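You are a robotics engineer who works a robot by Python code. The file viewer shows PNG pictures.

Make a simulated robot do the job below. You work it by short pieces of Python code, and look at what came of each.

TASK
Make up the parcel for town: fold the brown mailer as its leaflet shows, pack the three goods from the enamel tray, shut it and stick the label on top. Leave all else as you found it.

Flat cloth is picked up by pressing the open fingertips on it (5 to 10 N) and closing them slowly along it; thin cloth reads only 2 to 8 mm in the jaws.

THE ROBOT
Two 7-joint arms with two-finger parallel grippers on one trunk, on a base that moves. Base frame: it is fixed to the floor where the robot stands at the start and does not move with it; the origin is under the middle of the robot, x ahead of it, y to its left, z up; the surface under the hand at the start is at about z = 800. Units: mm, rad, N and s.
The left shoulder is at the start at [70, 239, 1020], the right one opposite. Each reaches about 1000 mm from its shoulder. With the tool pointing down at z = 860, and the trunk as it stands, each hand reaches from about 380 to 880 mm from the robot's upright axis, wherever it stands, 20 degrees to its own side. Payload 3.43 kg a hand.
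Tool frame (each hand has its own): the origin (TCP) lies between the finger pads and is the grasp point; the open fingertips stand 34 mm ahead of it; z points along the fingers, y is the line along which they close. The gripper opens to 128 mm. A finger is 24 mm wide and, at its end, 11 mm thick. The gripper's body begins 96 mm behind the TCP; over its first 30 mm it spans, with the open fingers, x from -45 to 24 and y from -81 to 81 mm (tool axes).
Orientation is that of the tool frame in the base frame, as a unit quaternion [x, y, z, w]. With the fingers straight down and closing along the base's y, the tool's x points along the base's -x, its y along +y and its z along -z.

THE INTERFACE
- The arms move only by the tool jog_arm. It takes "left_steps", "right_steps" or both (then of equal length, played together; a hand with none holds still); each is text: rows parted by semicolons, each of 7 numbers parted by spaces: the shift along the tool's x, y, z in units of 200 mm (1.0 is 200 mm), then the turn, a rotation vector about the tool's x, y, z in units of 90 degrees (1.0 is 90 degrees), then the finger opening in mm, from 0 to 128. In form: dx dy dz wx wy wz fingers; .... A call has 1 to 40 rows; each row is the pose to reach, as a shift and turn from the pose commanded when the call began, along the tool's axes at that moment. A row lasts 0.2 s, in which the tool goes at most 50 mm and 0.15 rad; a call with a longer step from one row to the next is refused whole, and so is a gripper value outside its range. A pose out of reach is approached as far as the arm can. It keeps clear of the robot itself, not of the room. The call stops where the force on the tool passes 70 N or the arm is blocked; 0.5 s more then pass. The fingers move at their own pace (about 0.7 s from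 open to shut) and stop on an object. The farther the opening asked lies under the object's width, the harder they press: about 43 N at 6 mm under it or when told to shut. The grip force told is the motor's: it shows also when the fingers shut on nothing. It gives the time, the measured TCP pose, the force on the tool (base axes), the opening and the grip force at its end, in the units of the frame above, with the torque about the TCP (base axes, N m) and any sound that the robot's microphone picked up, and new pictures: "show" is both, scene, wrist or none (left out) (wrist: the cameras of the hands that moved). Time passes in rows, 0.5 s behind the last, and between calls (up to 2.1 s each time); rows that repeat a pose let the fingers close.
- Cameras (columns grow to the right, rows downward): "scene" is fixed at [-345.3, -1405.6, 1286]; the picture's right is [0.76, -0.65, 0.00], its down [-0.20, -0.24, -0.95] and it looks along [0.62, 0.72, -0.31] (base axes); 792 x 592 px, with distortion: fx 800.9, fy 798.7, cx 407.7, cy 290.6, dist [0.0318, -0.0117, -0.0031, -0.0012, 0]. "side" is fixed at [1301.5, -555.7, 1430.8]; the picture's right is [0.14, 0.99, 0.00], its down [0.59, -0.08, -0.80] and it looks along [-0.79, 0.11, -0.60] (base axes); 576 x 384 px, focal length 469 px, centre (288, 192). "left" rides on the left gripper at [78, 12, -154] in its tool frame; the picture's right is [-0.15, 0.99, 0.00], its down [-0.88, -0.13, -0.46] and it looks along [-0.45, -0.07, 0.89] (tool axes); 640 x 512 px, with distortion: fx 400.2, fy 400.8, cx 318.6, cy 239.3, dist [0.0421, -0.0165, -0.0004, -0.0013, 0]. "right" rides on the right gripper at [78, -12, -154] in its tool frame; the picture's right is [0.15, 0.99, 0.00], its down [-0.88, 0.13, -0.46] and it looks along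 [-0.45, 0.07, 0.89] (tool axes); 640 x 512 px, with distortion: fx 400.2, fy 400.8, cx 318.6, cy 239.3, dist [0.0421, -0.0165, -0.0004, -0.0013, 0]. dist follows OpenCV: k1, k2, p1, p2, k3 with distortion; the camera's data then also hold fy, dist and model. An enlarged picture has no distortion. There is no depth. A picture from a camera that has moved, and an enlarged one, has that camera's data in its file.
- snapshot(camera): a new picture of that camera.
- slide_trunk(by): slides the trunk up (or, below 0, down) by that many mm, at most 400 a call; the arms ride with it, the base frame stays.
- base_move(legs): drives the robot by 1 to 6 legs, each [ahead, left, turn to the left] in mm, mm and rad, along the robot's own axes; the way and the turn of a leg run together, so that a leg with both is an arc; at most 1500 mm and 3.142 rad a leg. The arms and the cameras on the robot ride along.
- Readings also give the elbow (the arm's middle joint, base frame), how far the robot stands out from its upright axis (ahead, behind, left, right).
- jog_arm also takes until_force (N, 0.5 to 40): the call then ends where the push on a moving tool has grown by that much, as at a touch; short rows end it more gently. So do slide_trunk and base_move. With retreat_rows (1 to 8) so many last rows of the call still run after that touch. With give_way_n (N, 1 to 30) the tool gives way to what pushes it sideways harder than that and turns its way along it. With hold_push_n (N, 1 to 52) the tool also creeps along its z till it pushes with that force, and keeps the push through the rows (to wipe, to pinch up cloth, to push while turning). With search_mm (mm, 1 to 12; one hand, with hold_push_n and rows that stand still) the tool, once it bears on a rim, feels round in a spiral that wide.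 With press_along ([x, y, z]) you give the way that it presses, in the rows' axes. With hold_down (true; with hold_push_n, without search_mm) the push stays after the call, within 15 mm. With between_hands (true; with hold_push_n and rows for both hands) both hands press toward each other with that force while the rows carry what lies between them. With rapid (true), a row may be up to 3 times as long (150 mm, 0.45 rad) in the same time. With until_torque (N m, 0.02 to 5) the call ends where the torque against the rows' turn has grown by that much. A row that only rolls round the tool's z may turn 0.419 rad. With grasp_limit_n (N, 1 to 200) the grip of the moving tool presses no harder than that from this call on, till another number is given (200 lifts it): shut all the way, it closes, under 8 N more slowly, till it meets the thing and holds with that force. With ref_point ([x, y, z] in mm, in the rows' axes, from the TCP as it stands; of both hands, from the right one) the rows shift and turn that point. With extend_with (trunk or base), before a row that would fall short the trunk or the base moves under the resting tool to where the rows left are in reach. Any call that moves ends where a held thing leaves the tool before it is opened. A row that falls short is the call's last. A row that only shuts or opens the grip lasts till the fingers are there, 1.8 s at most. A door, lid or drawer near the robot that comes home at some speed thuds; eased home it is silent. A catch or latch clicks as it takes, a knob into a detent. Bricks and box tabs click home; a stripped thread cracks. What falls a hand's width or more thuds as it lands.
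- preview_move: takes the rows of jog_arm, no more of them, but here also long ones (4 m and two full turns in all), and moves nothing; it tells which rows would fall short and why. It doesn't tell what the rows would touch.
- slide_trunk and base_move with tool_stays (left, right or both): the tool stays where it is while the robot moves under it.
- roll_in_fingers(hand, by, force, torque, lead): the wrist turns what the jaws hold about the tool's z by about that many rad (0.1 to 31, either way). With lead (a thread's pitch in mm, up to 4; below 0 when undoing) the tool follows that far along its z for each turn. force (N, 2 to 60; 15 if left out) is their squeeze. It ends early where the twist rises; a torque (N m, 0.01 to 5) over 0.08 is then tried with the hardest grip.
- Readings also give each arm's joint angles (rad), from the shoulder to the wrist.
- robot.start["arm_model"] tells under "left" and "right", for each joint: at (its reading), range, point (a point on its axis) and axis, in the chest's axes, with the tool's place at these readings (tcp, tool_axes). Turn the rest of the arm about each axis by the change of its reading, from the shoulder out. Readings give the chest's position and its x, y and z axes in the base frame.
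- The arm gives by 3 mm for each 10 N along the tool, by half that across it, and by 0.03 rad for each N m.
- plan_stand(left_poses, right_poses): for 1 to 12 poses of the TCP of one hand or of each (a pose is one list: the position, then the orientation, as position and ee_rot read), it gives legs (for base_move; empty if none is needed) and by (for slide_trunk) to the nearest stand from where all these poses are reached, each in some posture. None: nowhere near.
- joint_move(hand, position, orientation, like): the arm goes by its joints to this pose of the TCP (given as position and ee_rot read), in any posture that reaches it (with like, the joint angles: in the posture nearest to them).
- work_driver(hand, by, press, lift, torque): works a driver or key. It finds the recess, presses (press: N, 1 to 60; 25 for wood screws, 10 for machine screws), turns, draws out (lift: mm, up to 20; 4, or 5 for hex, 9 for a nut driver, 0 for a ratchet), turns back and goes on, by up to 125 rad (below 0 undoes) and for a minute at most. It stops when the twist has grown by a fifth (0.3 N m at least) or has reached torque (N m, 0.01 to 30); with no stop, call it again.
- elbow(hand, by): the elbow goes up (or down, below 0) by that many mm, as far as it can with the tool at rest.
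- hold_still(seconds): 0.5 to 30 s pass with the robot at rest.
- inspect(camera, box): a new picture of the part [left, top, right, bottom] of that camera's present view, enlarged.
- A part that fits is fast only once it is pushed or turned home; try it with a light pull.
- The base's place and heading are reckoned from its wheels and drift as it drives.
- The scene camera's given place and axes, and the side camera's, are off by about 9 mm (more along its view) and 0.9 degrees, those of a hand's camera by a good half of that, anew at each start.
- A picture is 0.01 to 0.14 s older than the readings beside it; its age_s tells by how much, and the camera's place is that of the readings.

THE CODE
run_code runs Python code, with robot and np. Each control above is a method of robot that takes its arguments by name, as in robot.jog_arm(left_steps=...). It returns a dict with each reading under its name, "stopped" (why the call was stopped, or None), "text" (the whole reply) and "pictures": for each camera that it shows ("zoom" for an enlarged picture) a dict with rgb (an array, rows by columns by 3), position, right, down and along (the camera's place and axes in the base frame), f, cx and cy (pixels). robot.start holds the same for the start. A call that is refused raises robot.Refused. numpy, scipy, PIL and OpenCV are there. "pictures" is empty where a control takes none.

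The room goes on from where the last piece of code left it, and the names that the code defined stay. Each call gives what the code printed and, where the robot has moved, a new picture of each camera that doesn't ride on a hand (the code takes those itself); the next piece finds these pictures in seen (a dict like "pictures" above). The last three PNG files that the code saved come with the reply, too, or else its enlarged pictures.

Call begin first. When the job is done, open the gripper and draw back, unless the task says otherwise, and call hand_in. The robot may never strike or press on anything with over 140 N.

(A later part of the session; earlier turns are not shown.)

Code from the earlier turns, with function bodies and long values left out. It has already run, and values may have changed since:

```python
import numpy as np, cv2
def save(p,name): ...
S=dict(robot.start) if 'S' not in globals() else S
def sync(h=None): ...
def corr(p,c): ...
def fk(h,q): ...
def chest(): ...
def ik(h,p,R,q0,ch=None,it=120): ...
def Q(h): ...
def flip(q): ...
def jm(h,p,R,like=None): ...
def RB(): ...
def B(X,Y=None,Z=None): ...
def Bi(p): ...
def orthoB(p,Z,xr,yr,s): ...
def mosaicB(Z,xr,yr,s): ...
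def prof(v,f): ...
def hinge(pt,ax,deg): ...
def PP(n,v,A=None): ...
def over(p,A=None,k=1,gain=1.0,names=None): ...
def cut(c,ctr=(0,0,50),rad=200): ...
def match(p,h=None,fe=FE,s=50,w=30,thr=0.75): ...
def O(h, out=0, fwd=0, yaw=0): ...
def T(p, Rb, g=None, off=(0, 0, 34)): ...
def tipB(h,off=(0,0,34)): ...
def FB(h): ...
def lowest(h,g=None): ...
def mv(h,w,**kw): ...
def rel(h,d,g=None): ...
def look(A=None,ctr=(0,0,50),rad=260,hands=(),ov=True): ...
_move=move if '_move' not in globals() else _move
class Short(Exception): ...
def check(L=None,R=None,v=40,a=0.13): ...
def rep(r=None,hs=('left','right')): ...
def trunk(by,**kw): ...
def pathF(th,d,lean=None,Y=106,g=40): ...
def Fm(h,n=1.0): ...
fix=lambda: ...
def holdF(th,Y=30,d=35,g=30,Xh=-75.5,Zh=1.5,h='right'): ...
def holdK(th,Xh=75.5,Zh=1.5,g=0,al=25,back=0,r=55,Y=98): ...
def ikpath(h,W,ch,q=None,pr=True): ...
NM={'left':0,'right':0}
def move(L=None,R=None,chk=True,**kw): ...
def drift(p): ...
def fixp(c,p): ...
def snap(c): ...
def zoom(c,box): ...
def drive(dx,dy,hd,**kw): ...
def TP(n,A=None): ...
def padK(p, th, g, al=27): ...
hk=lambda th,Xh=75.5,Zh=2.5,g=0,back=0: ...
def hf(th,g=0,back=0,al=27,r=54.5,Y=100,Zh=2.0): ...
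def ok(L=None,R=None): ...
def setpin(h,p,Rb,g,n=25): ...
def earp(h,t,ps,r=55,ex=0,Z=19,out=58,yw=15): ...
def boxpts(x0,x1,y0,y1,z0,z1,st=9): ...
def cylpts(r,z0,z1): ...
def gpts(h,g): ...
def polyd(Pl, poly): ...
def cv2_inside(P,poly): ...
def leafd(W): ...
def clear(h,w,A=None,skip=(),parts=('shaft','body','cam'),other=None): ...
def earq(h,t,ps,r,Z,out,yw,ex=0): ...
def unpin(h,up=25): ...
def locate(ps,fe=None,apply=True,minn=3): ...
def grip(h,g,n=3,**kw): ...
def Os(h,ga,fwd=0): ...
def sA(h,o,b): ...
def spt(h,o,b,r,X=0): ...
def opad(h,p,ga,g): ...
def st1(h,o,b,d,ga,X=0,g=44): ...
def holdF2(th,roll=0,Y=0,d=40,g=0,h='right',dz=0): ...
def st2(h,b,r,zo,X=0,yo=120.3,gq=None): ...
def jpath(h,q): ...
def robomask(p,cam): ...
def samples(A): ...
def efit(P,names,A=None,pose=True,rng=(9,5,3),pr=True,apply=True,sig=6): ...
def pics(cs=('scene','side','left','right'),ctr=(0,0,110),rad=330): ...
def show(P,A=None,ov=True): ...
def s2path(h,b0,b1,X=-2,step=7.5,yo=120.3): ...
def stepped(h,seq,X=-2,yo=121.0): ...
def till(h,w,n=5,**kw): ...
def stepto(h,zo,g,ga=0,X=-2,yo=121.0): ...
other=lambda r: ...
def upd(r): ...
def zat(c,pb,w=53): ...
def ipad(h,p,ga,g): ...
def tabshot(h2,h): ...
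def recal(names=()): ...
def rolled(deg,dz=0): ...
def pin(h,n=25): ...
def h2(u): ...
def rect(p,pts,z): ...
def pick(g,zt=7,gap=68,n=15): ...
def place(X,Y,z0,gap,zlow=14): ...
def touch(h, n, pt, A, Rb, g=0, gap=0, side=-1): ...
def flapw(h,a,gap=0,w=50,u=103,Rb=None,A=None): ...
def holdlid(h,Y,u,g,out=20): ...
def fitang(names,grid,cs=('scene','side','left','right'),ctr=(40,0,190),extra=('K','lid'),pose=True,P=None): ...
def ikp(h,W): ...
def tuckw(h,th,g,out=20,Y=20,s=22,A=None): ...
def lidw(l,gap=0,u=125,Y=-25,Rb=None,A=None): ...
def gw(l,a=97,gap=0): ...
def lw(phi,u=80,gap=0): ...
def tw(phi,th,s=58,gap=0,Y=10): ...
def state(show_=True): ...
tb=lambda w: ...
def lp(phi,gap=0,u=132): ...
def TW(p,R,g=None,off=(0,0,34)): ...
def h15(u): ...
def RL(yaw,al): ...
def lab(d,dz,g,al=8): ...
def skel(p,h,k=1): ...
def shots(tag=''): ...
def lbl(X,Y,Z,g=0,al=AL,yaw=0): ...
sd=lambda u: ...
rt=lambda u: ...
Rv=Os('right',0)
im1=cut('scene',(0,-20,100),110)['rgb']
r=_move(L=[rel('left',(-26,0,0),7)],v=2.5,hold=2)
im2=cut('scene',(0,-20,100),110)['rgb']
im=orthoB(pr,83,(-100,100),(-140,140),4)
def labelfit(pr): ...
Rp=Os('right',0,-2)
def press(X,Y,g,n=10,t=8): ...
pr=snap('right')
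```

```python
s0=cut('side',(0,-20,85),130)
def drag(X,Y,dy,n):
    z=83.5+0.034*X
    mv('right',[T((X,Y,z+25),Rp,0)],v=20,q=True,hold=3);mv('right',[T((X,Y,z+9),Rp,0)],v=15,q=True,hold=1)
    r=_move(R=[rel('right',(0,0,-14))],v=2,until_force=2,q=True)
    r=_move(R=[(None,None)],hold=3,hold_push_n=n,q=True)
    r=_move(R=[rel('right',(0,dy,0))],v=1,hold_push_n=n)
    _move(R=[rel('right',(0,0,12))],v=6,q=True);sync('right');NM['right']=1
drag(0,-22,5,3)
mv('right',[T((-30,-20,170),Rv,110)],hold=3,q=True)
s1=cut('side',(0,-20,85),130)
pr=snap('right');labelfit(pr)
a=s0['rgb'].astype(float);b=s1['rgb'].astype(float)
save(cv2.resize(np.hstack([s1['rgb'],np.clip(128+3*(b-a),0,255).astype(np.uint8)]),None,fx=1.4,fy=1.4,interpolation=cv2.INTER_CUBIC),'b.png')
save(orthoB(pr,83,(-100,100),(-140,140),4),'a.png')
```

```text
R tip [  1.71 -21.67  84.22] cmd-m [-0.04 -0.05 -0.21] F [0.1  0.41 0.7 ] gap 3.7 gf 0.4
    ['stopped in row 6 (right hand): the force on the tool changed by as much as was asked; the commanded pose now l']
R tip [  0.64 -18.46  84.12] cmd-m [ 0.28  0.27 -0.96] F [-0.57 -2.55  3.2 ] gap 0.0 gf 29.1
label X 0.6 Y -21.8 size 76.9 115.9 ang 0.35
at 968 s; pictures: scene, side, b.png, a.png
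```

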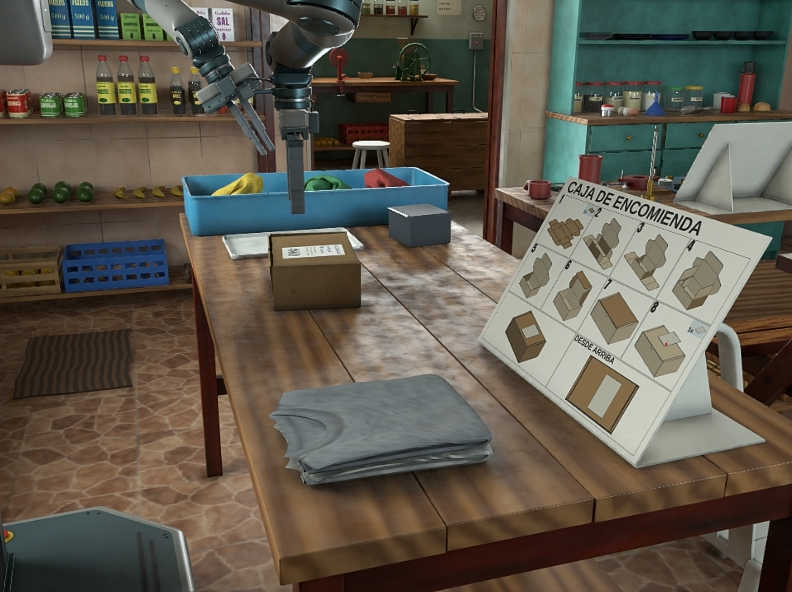

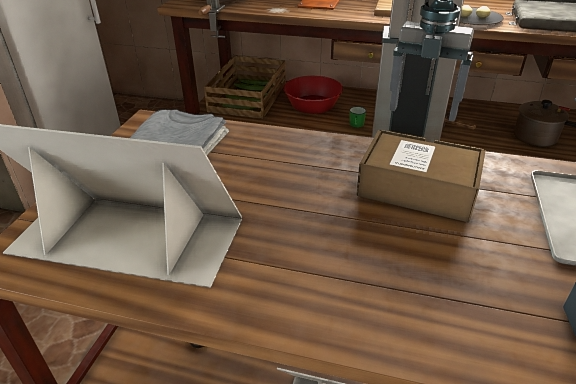

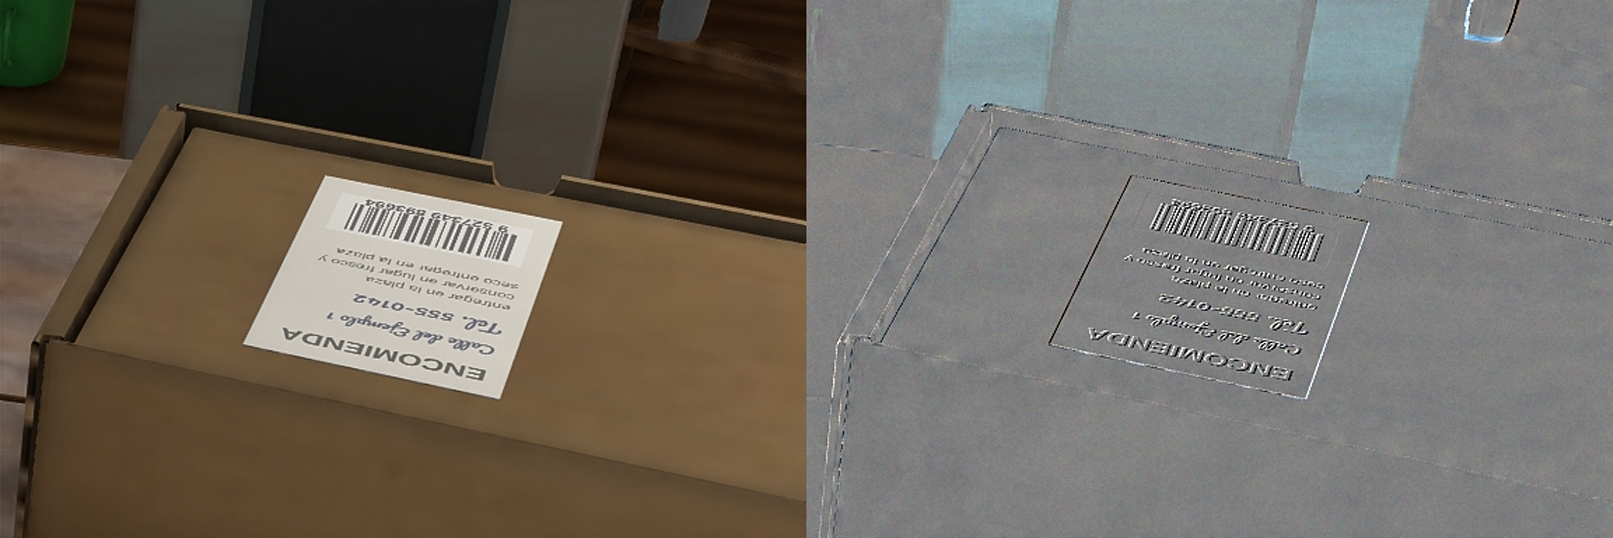

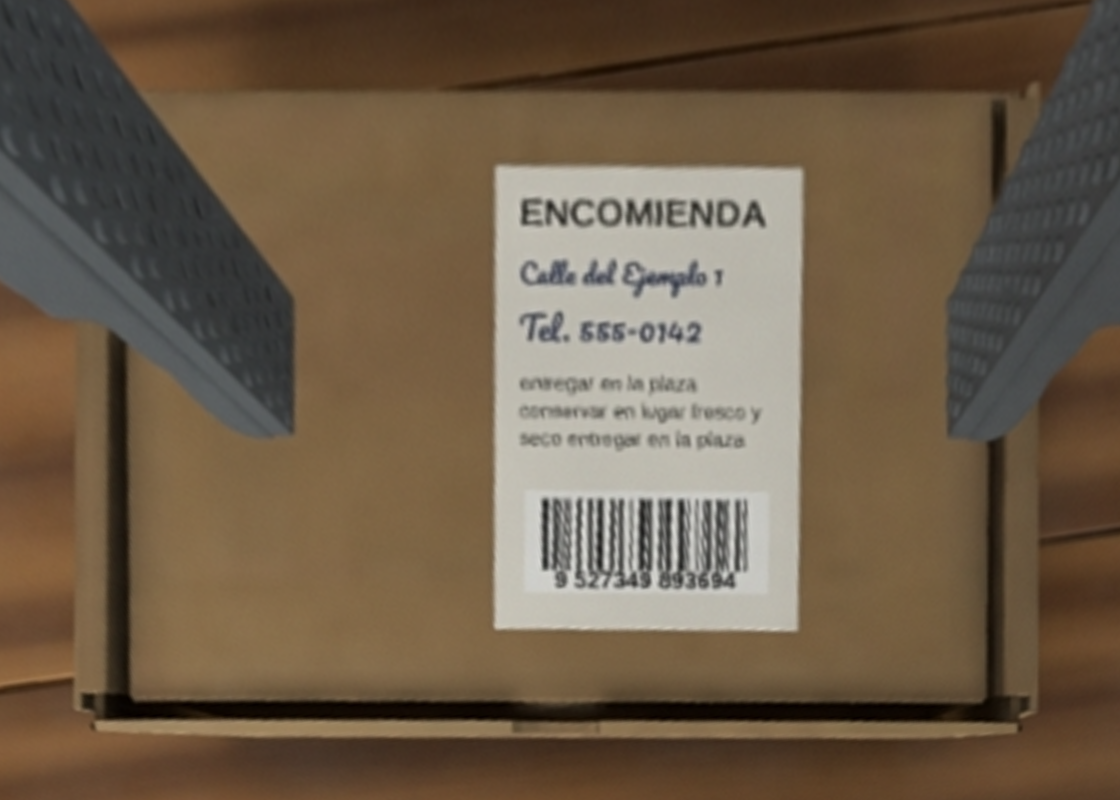

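```python
mv('right',[T((0,-22,115),Rp,50)],q=True,hold=4)
import io,contextlib
for X,g in [(44,50),(16,50),(-14,50),(-43,50),(-30,0),(30,0)]:
    z=83.5+0.034*X
    mv('right',[T((X,-22,z+12),Rp,g)],v=15,q=True,hold=4)
    with contextlib.redirect_stdout(io.StringIO()):
        r=_move(R=[rel('right',(0,0,-16))],v=2,until_force=3,q=True)
    r=_move(R=[(None,None)],hold=6,hold_push_n=11)
    _move(R=[rel('right',(0,0,12))],v=6,q=True);sync('right');NM['right']=1
mv('right',[T((-30,-20,170),Rv,110)],hold=3,q=True)
pr=snap('right');labelfit(pr);save(cv2.resize(pr['rgb'],None,fx=2,fy=2,interpolation=cv2.INTER_CUBIC),'a.png')
save(np.hstack([cut('scene',(0,0,50),150)['rgb'][:588],cv2.resize(cut('side',(0,0,50),170)['rgb'],None,fx=588/384,fy=588/384)[:588]]),'b.png')
```

```text
R tip [ 44.79 -22.08  85.43] cmd-m [ 0.14 -0.03 -3.42] F [-0.43 -0.26 11.4 ] gap 50.0 gf 0.0
R tip [ 18.52 -20.58  84.91] cmd-m [ 0.36 -0.07 -3.37] F [-1.96 -0.82 11.2 ] gap 49.7 gf 0.1
R tip [-14.61 -22.54  84.52] cmd-m [ 0.16  0.12 -3.39] F [-0.09 -1.22 11.3 ] gap 49.7 gf 0.1
R tip [-42.66 -20.59  82.62] cmd-m [ 0.62  0.17 -3.22] F [-2.59 -3.07 10.7 ] gap 49.8 gf 0.1
R tip [-30.15 -21.62  82.83] cmd-m [ 0.37  0.18 -3.48] F [-1.08 -2.28 11.6 ] gap 0.0 gf 24.3
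R tip [ 30.98 -20.62  84.42] cmd-m [ 0.41  0.2  -3.6 ] F [-1.24 -2.6  12.  ] gap 0.0 gf 25.0
label X 0.8 Y -22.1 size 76.8 115.9 ang 0.43
at 1008 s; pictures: scene, side, a.png, b.png
```

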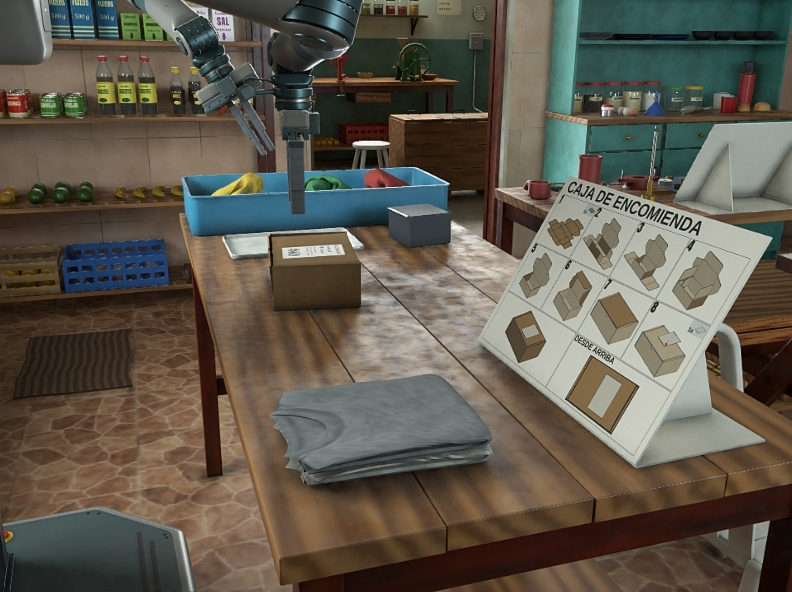

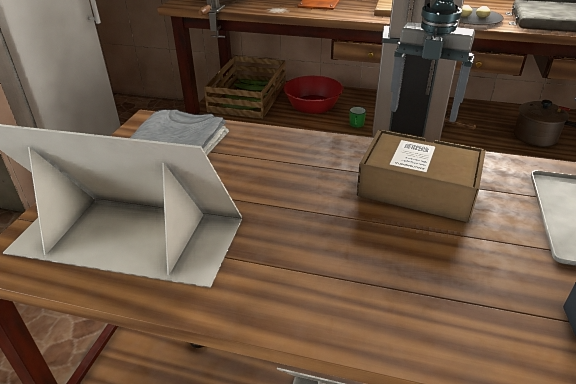

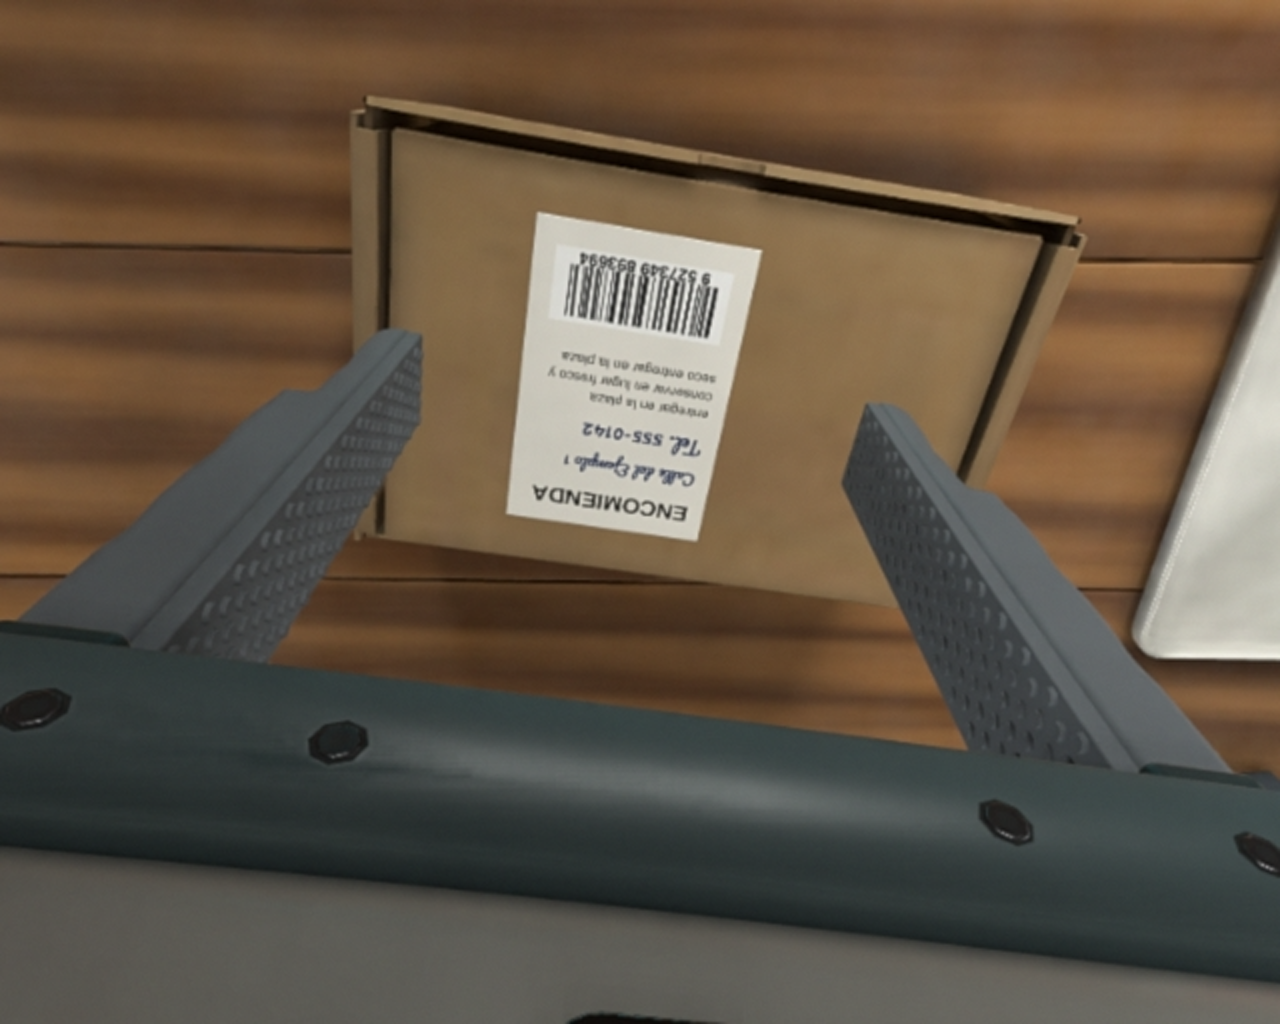

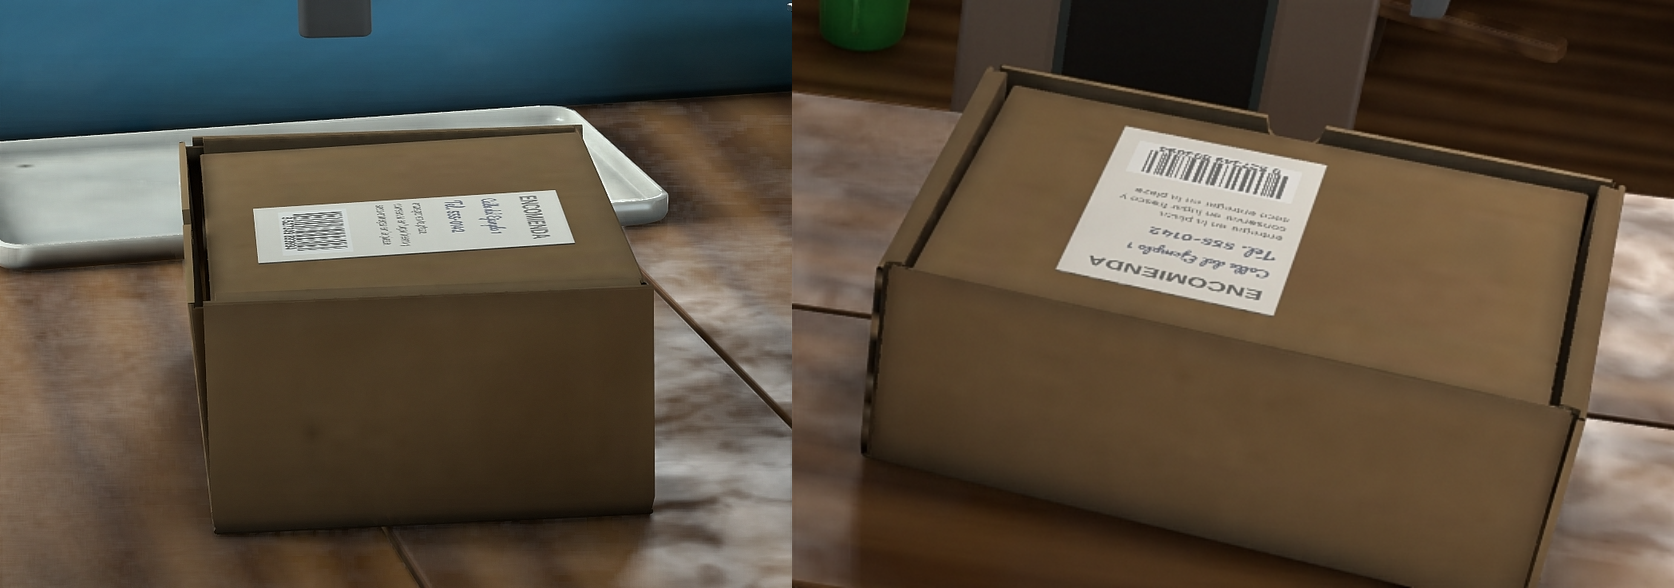

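```python
WL=[T((-90,300,280),O('left',10,-20),128)];WR=[T((-40,-60,260),Rv,128),T((-70,-260,290),Os('right',12,-5),128)]
print(ok(L=WL),ok(R=WR),clear('left',WL[0]),clear('right',WR[1]))
mv('right',WR,hold=2);mv('left',WL,hold=4)
b0=cut('scene',(0,0,50),150)['rgb']
upd(robot.hold_still(seconds=25));rep(S)
b1=cut('scene',(0,0,50),150)['rgb']
save(np.hstack([b1,np.clip(128+3*(b1.astype(float)-b0),0,255).astype(np.uint8)]),'b.png')
s=robot.start['pictures'];n={c:snap(c)['rgb'] for c in('scene','side')}
top=np.hstack([s['scene']['rgb'],n['scene']]);bot=np.hstack([cv2.resize(s['side']['rgb'],(792,528)),cv2.resize(n['side'],(792,528))])
save(np.vstack([top,bot]),'a.png')
```

```text
ok ok shaft-tub 236, shaft-tray 273, shaft-table 287 shaft-oR 268, shaft-sR 268, shaft-F 269
R tip [ -66.5  -258.42  290.38] cmd-m [-3.89  0.6  -0.37] F [ 0.53  0.08 -0.1 ] gap 127.6 gf 0.1
L tip [-91.14 300.19 277.65] cmd-m [ 1.03 -0.97  2.46] F [1.18 0.36 0.5 ] gap 128.2 gf 0.1
L tip [-91.09 300.11 277.55] cmd-m [ 0.83 -0.68  2.07] F [-0.1  -0.41  0.  ] gap 128.2 gf 0.1
R tip [ -66.55 -258.33  290.38] cmd-m [-2.59  0.3  -0.25] F [-0.86  0.07  0.6 ] gap 127.6 gf 0.1
at 1039 s; pictures: scene, side, b.png, a.png
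```

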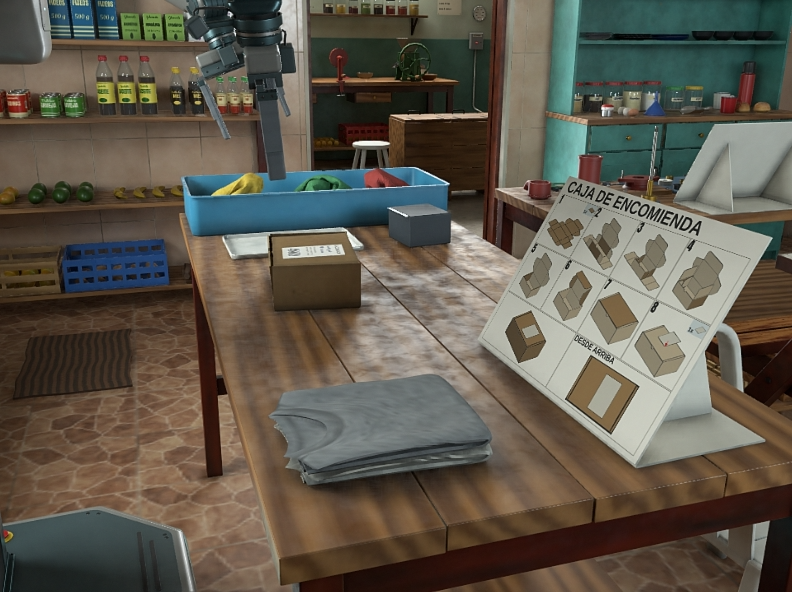

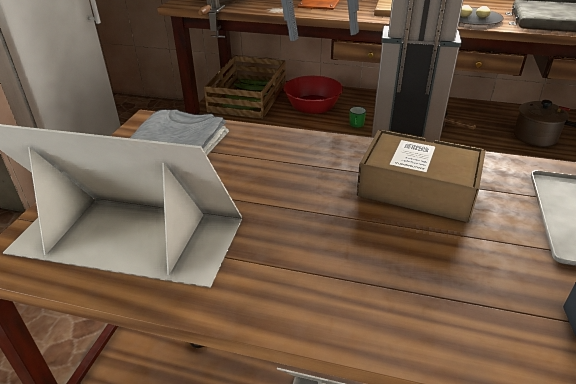

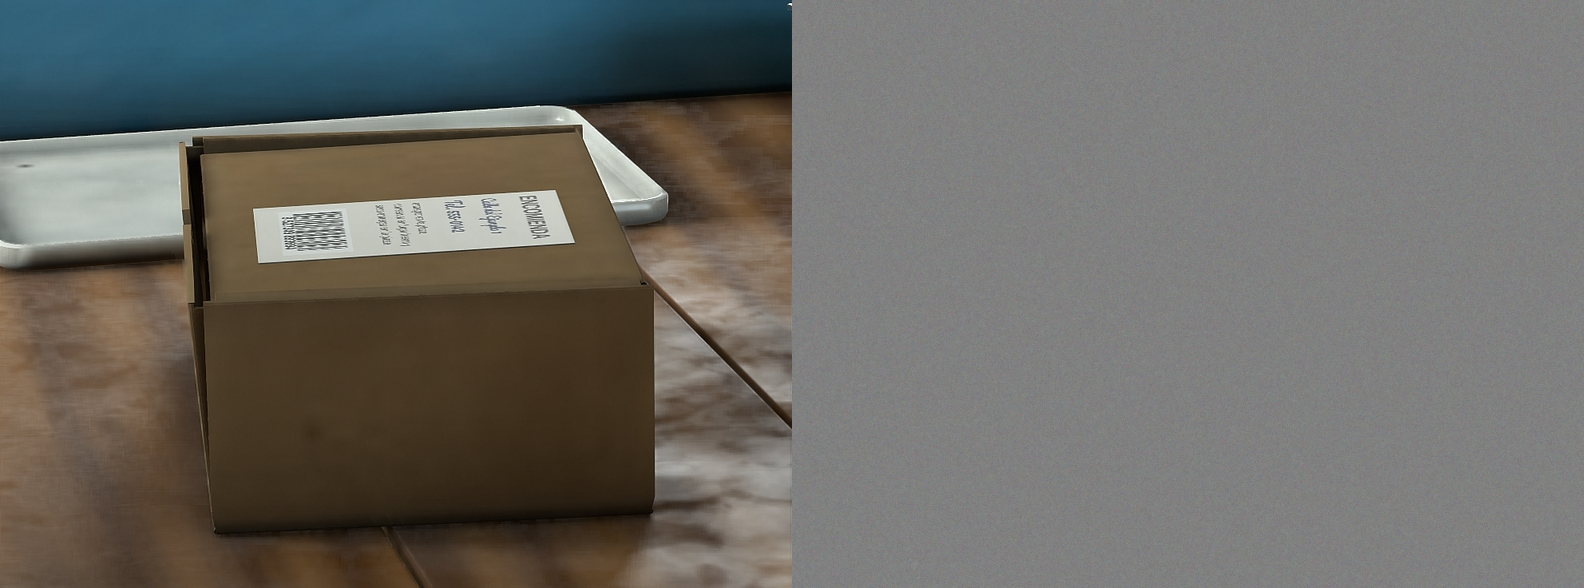

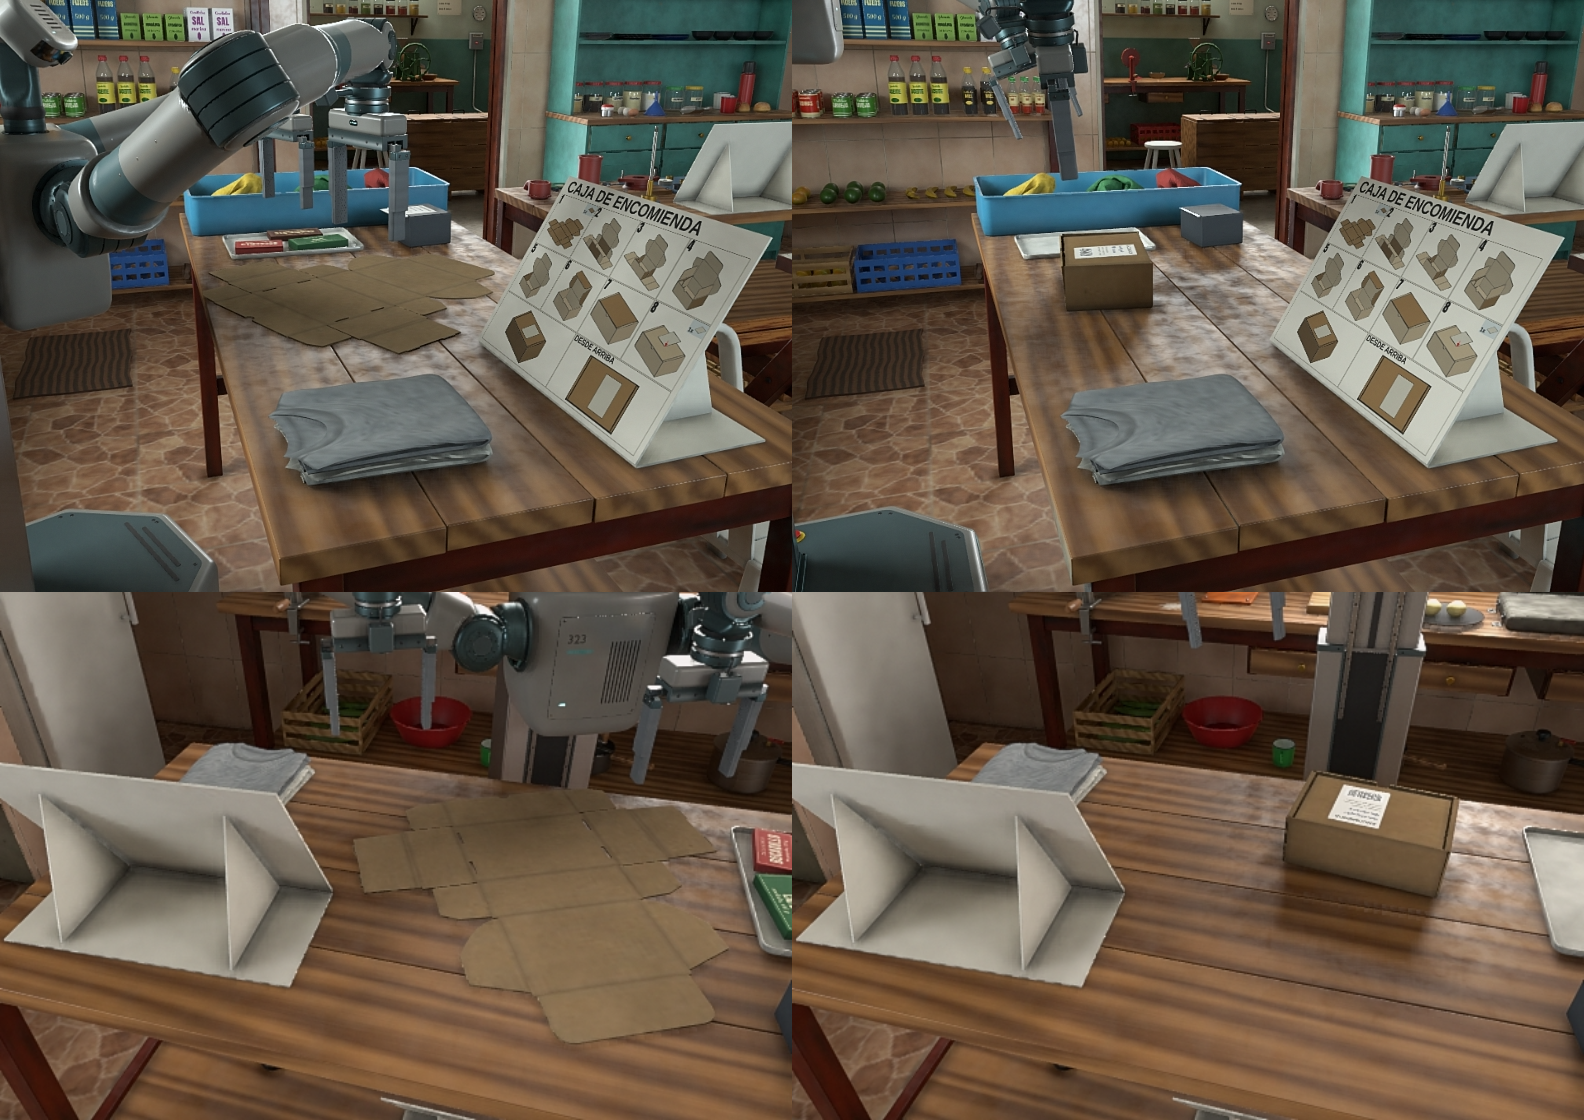

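Request:
hand_in()

```text
Handed in.
```

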